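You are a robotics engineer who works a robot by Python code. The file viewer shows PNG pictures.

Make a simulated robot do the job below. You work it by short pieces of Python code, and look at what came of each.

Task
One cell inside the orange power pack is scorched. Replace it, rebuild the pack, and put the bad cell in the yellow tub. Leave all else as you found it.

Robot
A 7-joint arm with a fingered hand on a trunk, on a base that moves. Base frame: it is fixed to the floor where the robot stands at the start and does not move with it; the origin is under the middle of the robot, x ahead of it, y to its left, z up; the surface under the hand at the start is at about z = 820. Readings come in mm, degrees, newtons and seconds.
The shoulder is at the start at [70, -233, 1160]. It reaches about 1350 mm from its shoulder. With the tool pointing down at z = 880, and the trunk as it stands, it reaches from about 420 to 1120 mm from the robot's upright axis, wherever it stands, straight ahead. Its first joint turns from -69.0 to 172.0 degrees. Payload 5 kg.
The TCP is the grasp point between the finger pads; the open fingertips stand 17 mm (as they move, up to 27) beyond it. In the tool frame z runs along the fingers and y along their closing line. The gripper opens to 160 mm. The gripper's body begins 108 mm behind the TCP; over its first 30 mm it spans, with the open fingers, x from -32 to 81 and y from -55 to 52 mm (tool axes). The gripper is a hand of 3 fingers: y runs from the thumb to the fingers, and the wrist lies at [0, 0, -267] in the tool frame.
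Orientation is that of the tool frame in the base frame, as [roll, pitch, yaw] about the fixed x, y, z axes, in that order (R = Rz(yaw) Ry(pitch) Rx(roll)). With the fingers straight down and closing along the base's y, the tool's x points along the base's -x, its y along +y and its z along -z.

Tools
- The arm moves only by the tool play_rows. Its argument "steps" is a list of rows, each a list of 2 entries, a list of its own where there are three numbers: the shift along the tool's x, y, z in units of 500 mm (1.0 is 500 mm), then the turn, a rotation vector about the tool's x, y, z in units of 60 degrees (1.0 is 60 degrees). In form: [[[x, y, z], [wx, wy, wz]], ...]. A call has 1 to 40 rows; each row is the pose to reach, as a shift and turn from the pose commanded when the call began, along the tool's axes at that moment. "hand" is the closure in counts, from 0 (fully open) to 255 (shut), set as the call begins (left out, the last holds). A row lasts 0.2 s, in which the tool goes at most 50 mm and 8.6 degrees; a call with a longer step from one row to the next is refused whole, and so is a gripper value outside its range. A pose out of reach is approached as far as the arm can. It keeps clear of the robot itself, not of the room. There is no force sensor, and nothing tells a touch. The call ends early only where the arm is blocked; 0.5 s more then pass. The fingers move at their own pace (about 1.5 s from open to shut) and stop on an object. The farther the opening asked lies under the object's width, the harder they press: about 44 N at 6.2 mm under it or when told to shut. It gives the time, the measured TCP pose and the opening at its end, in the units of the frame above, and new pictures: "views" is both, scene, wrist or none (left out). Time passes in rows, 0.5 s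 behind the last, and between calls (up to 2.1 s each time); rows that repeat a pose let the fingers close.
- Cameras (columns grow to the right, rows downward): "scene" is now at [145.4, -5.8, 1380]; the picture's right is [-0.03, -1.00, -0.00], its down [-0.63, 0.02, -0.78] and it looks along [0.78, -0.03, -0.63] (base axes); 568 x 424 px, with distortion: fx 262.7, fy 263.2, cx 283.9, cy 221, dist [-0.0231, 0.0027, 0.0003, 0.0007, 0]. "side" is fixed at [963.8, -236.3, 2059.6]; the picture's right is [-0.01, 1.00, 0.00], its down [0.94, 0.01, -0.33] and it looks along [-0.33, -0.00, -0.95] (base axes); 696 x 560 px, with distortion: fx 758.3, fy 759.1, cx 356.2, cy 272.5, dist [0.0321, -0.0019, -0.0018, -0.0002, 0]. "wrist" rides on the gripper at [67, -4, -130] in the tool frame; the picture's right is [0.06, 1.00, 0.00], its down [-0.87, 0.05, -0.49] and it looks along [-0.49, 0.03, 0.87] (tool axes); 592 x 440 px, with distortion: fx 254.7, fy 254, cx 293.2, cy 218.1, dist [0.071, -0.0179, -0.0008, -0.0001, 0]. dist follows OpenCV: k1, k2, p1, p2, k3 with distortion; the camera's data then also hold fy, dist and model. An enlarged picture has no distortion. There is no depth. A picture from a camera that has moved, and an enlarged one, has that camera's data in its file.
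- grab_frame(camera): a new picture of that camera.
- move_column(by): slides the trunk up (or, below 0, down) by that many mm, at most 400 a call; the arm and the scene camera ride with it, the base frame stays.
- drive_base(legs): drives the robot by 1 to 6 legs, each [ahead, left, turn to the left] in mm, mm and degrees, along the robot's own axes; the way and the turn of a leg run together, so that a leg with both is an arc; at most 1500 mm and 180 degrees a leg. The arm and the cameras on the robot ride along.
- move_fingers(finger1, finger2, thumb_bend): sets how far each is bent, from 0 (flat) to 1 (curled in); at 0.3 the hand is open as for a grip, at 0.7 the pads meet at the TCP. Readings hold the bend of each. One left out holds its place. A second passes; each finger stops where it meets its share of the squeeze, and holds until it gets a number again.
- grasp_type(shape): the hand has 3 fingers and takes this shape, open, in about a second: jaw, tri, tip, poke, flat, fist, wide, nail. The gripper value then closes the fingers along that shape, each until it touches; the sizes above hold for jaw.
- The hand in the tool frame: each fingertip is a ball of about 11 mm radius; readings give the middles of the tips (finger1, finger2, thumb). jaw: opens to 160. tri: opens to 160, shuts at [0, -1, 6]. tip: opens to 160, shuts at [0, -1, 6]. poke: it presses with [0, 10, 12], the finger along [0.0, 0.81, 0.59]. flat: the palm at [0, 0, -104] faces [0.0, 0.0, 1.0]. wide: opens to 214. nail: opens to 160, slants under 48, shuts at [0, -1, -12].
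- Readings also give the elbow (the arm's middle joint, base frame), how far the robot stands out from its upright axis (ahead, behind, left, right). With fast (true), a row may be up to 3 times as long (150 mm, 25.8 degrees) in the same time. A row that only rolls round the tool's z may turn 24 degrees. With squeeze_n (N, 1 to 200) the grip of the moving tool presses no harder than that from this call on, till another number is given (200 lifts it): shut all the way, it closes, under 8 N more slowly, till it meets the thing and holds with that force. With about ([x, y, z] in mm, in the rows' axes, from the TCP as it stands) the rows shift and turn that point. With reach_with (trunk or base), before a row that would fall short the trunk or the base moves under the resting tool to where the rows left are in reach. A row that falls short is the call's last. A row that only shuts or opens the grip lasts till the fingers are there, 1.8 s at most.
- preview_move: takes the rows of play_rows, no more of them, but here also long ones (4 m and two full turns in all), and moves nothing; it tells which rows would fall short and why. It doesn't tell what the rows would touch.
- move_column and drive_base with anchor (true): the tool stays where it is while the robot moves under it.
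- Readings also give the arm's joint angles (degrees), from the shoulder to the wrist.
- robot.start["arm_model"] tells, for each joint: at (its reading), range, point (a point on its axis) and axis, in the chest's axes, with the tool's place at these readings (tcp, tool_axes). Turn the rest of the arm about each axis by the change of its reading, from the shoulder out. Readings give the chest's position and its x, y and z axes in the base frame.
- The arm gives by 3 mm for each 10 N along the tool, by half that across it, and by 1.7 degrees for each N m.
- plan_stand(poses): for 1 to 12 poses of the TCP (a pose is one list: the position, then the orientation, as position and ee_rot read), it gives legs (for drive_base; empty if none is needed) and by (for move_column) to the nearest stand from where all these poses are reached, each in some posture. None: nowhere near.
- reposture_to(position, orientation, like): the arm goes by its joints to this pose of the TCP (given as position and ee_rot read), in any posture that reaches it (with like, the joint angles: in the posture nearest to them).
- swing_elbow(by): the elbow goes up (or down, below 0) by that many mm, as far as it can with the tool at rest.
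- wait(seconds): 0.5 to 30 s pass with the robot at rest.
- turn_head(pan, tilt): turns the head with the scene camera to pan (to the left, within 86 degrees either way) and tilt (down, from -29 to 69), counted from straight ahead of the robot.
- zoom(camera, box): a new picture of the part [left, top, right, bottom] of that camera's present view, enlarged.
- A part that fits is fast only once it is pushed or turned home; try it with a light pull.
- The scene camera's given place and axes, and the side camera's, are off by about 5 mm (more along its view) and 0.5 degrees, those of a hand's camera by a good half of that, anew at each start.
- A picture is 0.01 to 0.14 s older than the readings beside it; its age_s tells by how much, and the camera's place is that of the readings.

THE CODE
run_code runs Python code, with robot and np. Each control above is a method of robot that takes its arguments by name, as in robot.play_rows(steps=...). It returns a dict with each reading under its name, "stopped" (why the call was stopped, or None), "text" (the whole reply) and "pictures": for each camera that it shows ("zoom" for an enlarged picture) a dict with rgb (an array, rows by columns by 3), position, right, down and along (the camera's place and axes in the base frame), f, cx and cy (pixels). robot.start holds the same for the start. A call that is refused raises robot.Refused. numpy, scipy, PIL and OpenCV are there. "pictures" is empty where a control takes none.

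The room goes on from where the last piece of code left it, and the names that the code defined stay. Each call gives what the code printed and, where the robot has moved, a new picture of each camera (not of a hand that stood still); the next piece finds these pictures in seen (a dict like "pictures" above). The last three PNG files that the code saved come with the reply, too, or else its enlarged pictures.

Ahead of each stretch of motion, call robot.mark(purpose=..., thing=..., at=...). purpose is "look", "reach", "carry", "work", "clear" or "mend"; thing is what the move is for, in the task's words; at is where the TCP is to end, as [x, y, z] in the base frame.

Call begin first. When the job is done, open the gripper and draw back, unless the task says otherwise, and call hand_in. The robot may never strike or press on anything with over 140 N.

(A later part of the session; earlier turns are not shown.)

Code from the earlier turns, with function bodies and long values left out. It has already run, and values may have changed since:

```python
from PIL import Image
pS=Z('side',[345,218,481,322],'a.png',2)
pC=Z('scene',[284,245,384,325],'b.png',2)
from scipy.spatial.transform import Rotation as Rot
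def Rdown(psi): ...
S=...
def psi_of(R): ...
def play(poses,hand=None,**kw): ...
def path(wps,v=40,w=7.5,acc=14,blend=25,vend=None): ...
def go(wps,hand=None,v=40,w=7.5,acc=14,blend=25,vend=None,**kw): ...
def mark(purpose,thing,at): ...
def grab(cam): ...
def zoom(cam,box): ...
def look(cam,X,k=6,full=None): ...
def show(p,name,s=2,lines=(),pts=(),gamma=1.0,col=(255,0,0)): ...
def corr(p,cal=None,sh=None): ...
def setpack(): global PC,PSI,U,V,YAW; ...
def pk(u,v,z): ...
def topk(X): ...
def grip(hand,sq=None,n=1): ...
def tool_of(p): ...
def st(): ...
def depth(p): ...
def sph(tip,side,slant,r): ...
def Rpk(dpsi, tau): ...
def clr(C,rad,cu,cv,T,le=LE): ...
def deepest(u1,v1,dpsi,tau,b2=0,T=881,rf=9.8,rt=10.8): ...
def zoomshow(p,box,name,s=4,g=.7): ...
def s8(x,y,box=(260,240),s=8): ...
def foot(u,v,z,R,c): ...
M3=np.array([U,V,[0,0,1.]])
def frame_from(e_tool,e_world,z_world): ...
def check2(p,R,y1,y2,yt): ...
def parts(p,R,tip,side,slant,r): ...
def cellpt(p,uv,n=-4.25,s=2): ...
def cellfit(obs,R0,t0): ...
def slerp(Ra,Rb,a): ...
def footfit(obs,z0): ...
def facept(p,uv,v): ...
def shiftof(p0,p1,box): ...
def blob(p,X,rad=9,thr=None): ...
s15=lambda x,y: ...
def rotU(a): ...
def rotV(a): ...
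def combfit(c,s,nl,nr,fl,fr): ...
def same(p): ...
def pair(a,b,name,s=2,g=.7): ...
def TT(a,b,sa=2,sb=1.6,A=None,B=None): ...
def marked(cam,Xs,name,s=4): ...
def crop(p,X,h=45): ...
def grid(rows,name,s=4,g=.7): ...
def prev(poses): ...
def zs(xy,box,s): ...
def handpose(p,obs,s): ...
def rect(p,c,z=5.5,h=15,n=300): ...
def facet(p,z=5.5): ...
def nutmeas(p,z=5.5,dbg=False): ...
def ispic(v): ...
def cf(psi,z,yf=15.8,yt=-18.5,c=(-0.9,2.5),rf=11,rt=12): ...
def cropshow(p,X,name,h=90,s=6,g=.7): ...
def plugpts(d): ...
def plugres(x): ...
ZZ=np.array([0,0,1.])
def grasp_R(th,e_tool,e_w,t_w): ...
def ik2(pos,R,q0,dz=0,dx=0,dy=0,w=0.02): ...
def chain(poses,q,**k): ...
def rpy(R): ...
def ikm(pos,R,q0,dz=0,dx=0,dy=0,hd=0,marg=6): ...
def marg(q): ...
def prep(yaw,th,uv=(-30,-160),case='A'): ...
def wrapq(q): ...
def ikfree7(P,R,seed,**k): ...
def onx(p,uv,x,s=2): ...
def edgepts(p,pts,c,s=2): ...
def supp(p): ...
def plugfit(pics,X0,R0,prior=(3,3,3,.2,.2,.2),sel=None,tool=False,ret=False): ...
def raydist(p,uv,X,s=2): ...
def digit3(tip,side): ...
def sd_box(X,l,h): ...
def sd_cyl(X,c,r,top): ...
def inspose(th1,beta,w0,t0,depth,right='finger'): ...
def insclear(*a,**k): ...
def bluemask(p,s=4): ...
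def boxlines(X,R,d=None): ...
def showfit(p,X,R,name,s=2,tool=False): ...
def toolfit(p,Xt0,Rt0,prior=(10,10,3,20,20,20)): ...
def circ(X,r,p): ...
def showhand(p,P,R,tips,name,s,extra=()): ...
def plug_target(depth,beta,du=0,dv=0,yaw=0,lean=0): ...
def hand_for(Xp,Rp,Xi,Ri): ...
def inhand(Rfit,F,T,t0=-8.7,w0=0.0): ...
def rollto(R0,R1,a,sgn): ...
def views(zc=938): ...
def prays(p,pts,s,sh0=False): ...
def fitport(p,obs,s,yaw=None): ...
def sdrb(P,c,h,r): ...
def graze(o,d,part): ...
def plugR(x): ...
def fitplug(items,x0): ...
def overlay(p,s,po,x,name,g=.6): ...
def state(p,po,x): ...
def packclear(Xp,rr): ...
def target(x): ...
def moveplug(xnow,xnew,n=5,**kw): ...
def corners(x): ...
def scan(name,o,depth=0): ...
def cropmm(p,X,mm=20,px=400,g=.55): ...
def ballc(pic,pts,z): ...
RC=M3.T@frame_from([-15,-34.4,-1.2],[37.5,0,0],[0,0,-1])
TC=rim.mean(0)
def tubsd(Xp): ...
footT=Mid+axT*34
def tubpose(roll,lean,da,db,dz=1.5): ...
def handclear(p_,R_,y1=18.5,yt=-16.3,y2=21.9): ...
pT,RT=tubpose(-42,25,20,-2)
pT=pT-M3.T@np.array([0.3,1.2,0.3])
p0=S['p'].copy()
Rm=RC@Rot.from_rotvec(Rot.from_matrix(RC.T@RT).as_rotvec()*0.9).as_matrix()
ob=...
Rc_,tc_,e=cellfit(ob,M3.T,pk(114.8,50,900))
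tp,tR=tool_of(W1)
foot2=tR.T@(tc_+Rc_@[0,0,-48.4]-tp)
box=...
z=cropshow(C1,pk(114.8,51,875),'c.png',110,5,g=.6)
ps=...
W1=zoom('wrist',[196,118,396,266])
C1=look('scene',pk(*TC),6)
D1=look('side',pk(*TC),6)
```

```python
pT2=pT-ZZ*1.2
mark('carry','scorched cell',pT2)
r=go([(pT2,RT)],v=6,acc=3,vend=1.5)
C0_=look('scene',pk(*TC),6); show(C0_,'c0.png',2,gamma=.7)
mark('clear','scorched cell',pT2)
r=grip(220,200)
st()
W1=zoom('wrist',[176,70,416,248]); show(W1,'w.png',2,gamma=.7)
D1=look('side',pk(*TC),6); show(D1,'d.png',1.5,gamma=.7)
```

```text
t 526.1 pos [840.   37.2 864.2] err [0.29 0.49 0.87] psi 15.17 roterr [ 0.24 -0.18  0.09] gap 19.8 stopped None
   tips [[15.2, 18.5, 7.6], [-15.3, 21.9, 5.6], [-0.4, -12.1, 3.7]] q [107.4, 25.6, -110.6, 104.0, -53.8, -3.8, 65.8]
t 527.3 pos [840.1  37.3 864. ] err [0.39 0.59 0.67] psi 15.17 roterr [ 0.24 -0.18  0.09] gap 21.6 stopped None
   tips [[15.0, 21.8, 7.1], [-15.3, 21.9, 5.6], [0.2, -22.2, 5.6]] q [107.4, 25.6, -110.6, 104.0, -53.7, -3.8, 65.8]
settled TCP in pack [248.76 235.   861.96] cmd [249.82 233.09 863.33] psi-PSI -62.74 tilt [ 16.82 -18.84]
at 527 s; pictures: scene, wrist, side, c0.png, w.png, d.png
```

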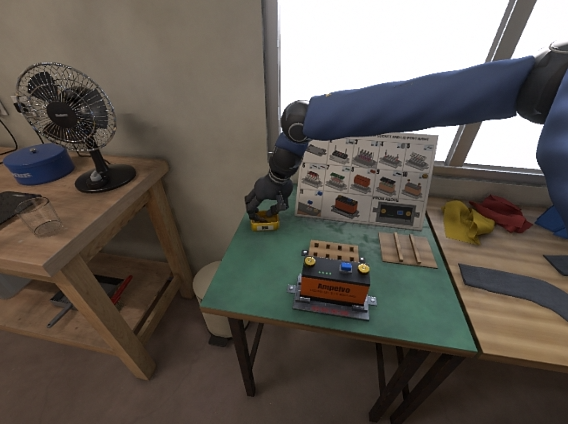

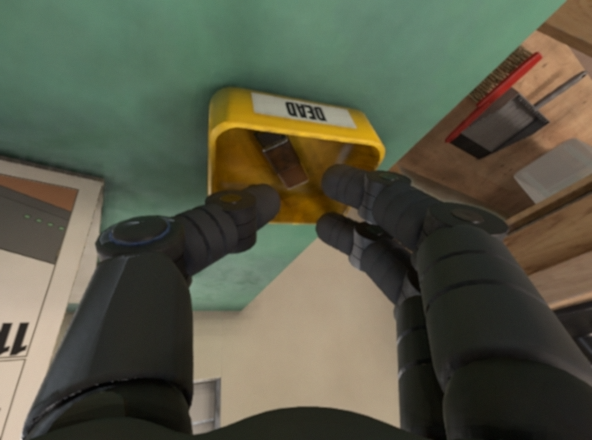

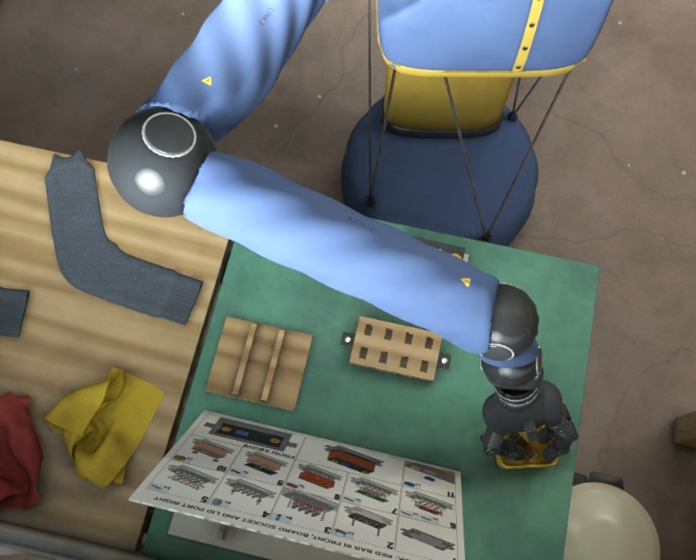

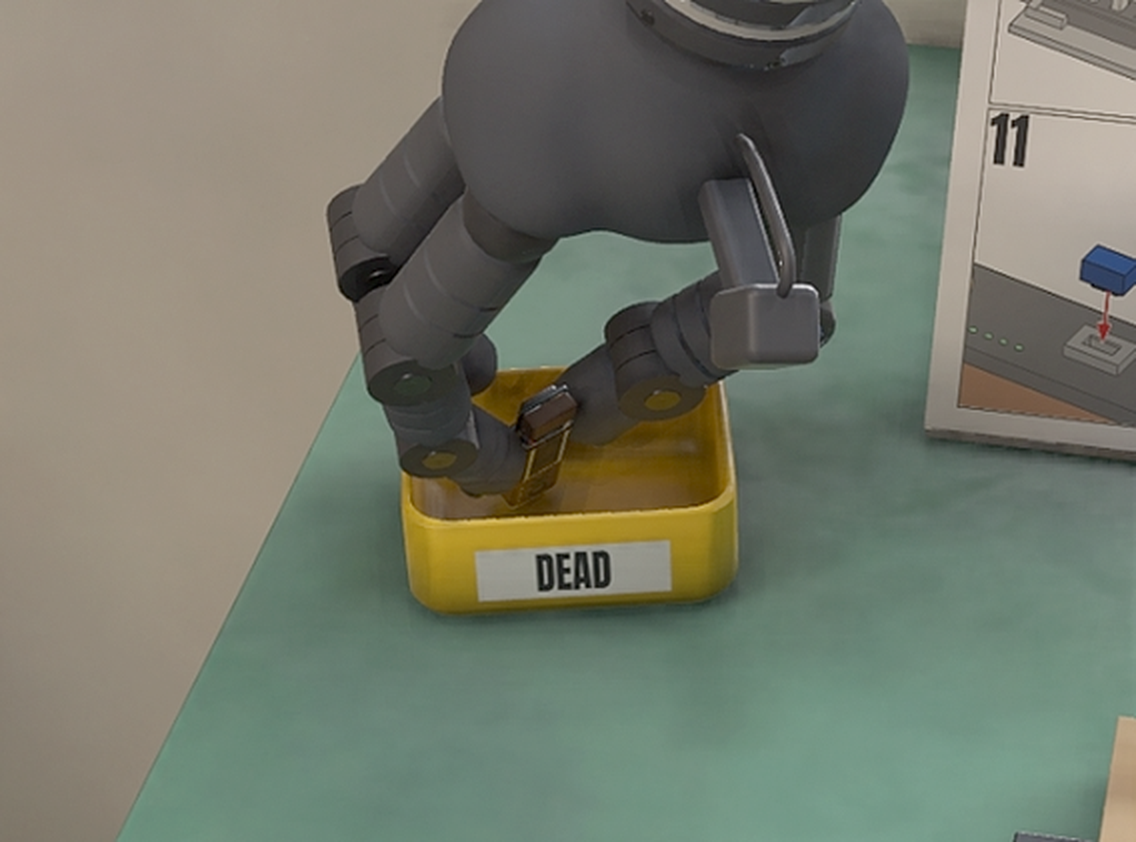

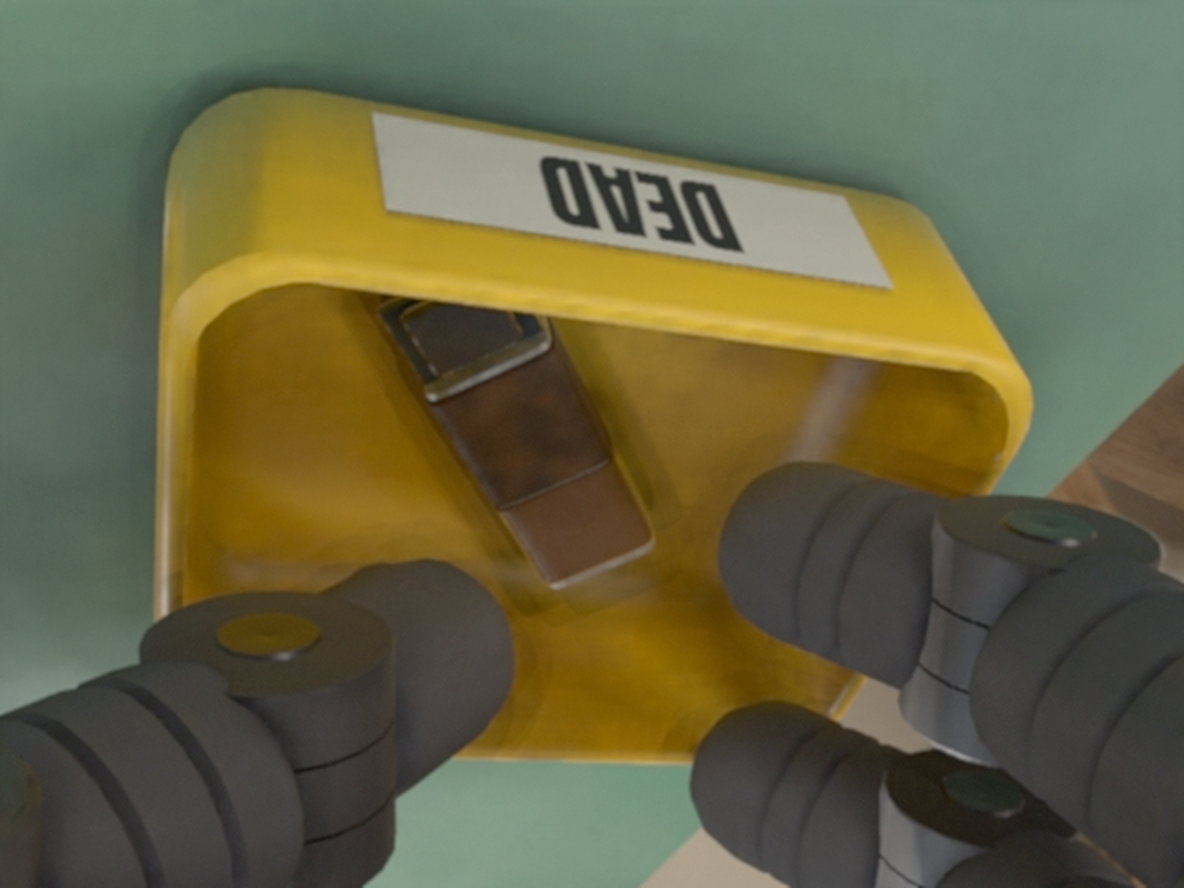

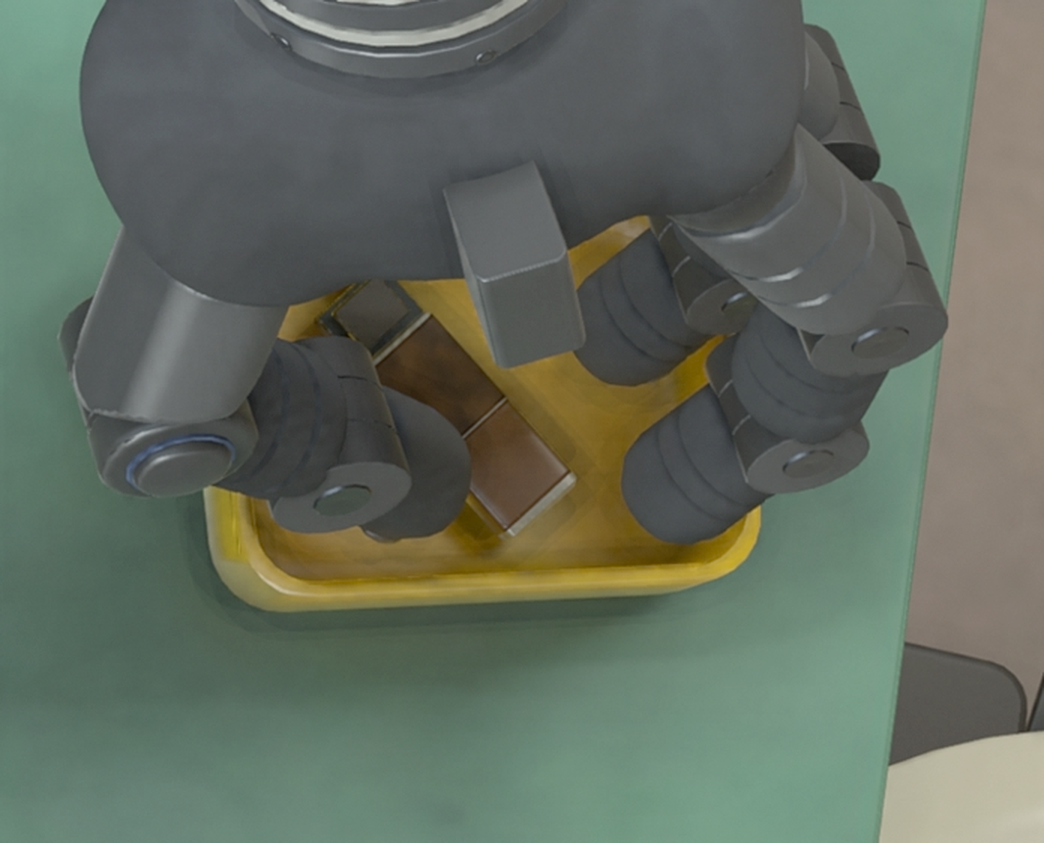

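```python
p0=S['p'].copy(); pe=pk(165,225,1050); Re=Rdown(psi_of(RT))
mark('clear','scorched cell',pe)
r=go([(p0+ZZ*42-U*4,RT)],v=20,acc=8,vend=14)
r=go([(pe,Re)],hand=0,v=36,acc=14)
print(r['text'])
nC=same(pC); nS=same(pS)
im=Image.new('RGB',(1600,800))
for i,p_ in enumerate((pC,nC)): im.paste(cropmm(p_,pk(0,0,900),mm=95,px=800,g=.75),(800*i,0))
im.save('cmp.png')
D1=look('side',pk(*TC),6); show(D1,'d.png',1.2,gamma=.7)
```

```text
t 528.6 pos [834.7  38.3 906.7] err [-1.1   0.76  1.37] psi 15.17 roterr [ 0.24 -0.18  0.09] gap 21.6 stopped None
   tips [[15.0, 21.8, 7.1], [-15.3, 21.9, 5.6], [0.5, -23.1, 5.6]] q [110.5, 25.8, -109.4, 104.6, -55.6, -1.0, 67.1]
t 530.4 pos [ 755.3   48.1 1049.5] err [ 0.22  1.58 -0.5 ] psi 14.90 roterr [ 0.32 -0.02 -0.13] gap 160.0 stopped None
   tips [[15.8, 91.3, 6.2], [-15.2, 91.6, 5.9], [0.2, -91.7, 5.7]] q [127.5, 12.4, -114.4, 94.8, -71.3, 34.9, 65.4]
t: 530.4
position: [755.3, 48.1, 1049.5]
ee_rot: [179.7, 0.1, -165.1]
finger_gap: 160.0
shape: tip
bend: [0.3, 0.29, 0.3]
fingertips: [[15.8, 91.3, 6.2], [-15.2, 91.6, 5.9], [0.2, -91.7, 5.7]]
joint angles: [127.5, 12.4, -114.4, 94.8, -71.3, 34.9, 65.4]
elbow: [519.2, -318.3, 1489.5]
joints allow a turn about the tool's z of: [110.0, -250.0]
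trunk travel left (down, up): [-550.0, 390.0]
robot x, y, heading: [0.2, -0.8, -0.0]
stands out: [813.0, 280.0, 280.0, 409.0]
chest position: [5.2, -2.8, 1159.2]
chest axes: [[1.0, 0.0, -0.005], [0.0, 1.0, 0.0021], [0.005, -0.0021, 1.0]]
head pan, tilt: [-1.9, 38.6]
at 530 s; pictures: scene, wrist, side, cmp.png, d.png
```

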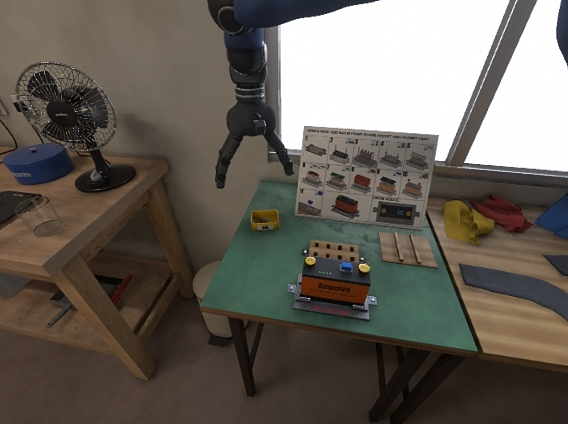

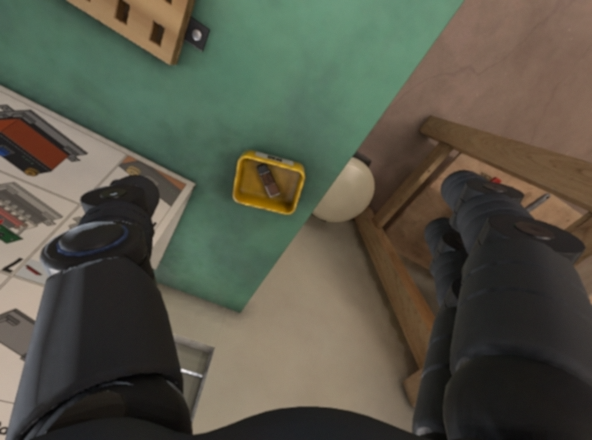

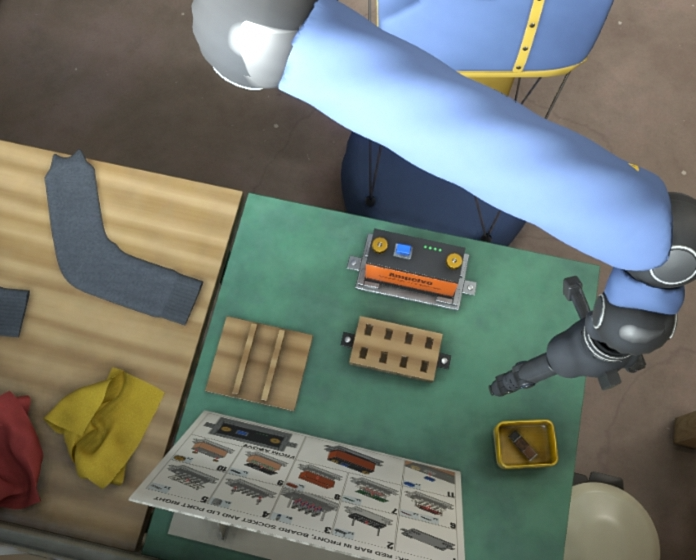

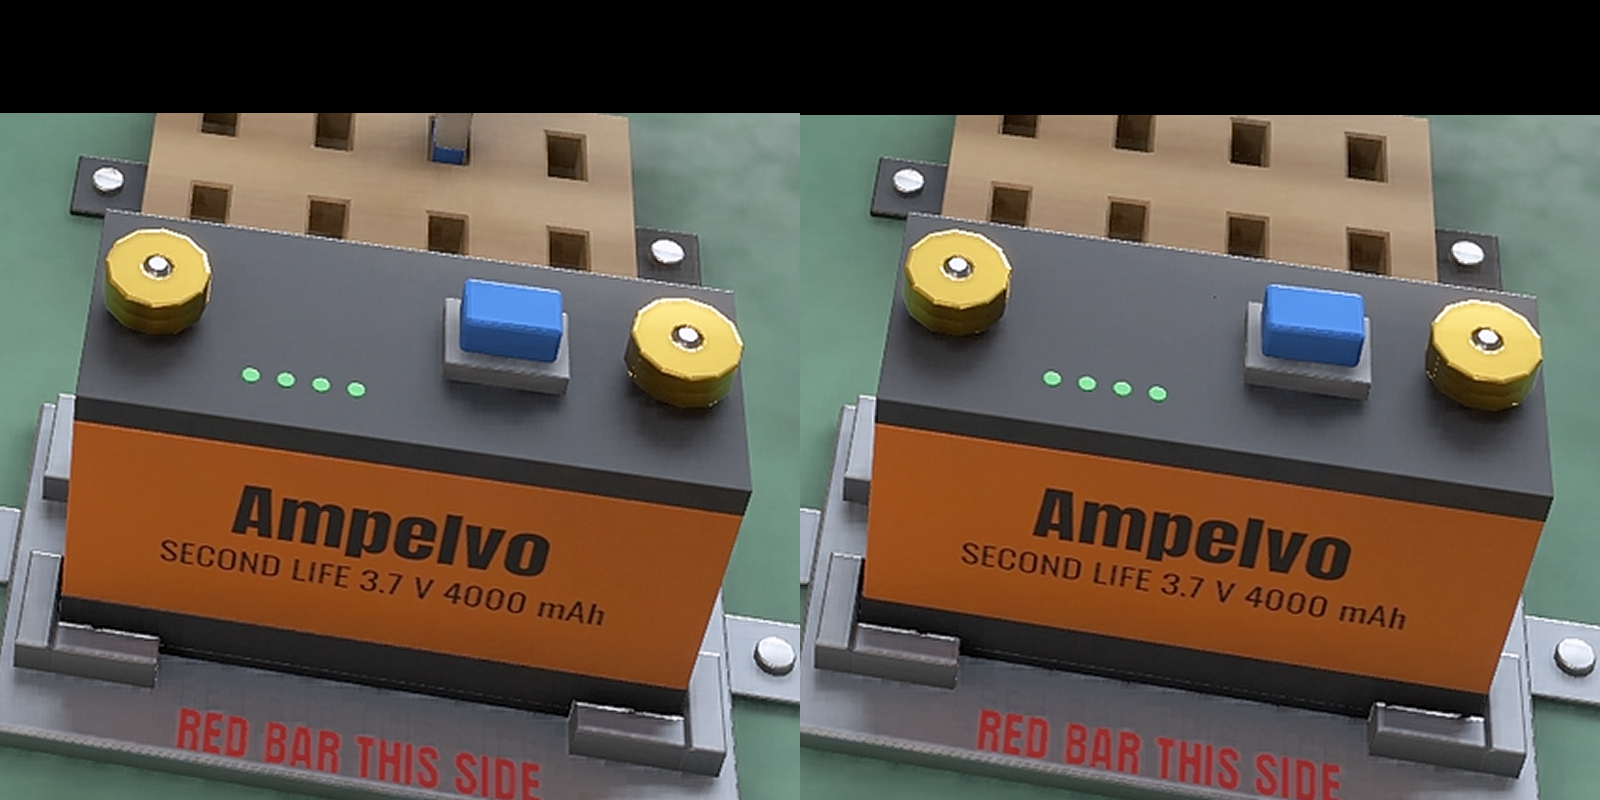

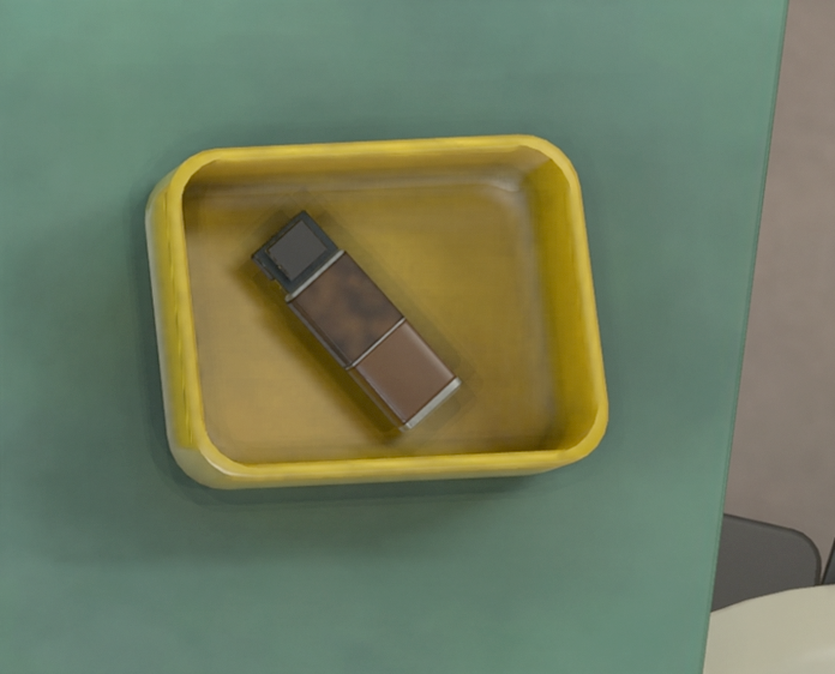

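```python
im=Image.new('RGB',(1600,800))
for i,p_ in enumerate((pS,nS)): im.paste(cropmm(p_,pk(0,0,900),mm=95,px=800,g=.75),(800*i,0))
im.save('cmp.png')
pair(robot.start['pictures']['side'],grab('side'),'a.png',1.2,g=1)
pair(robot.start['pictures']['scene'],grab('scene'),'b.png',1.5,g=.9)
```

```text
at 530 s; pictures: cmp.png, a.png, b.png
```

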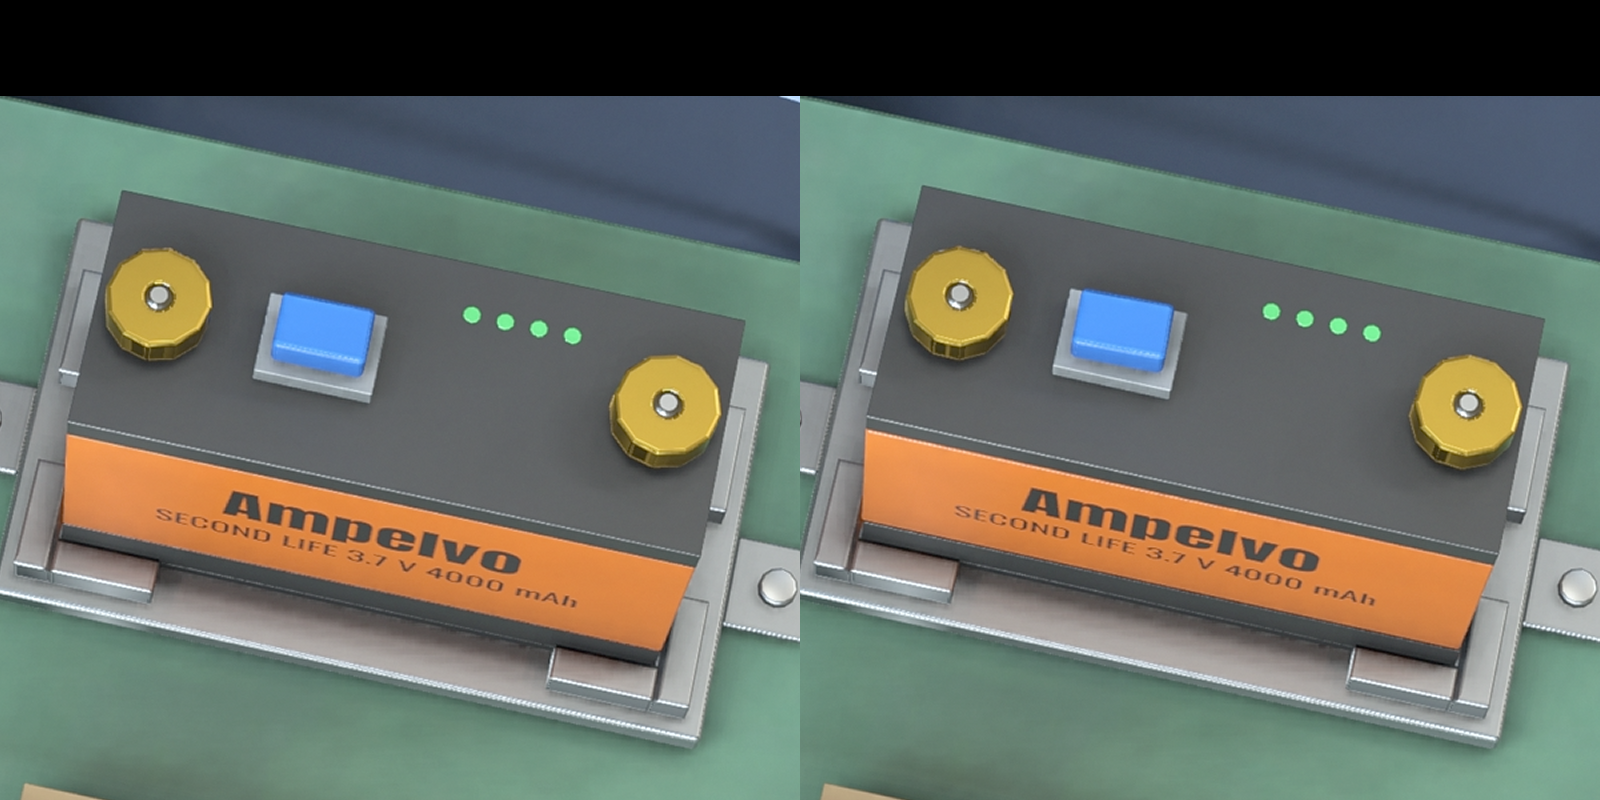

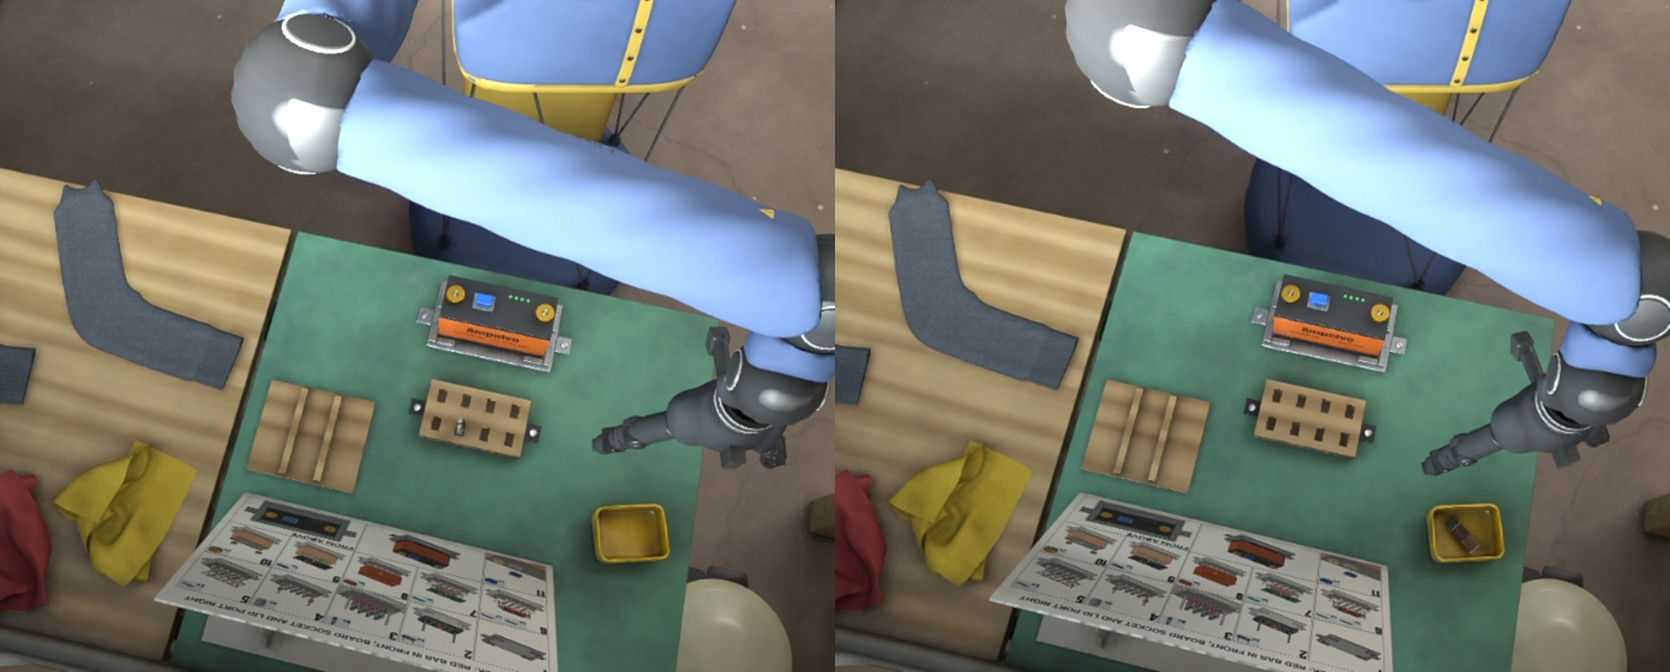

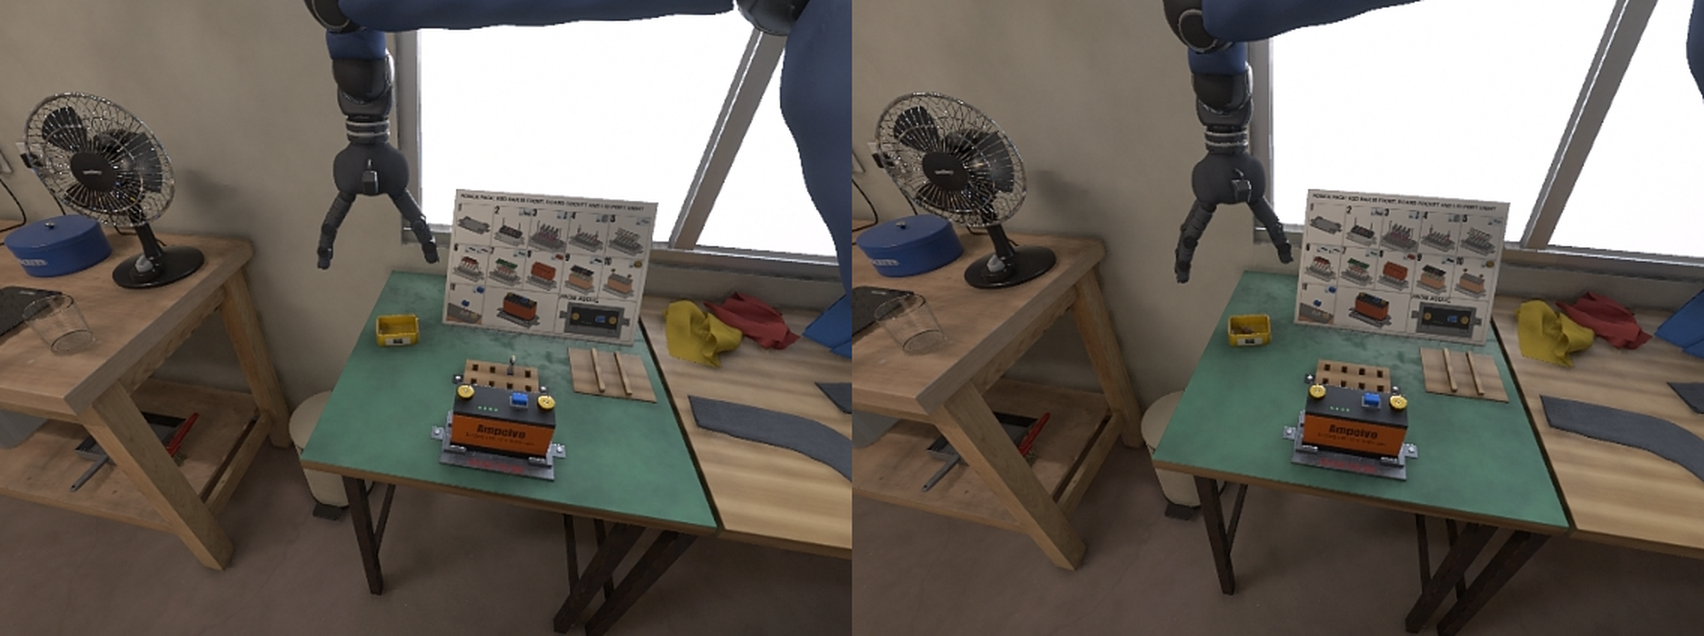

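Request:
hand_in()

```text
Handed in.
```

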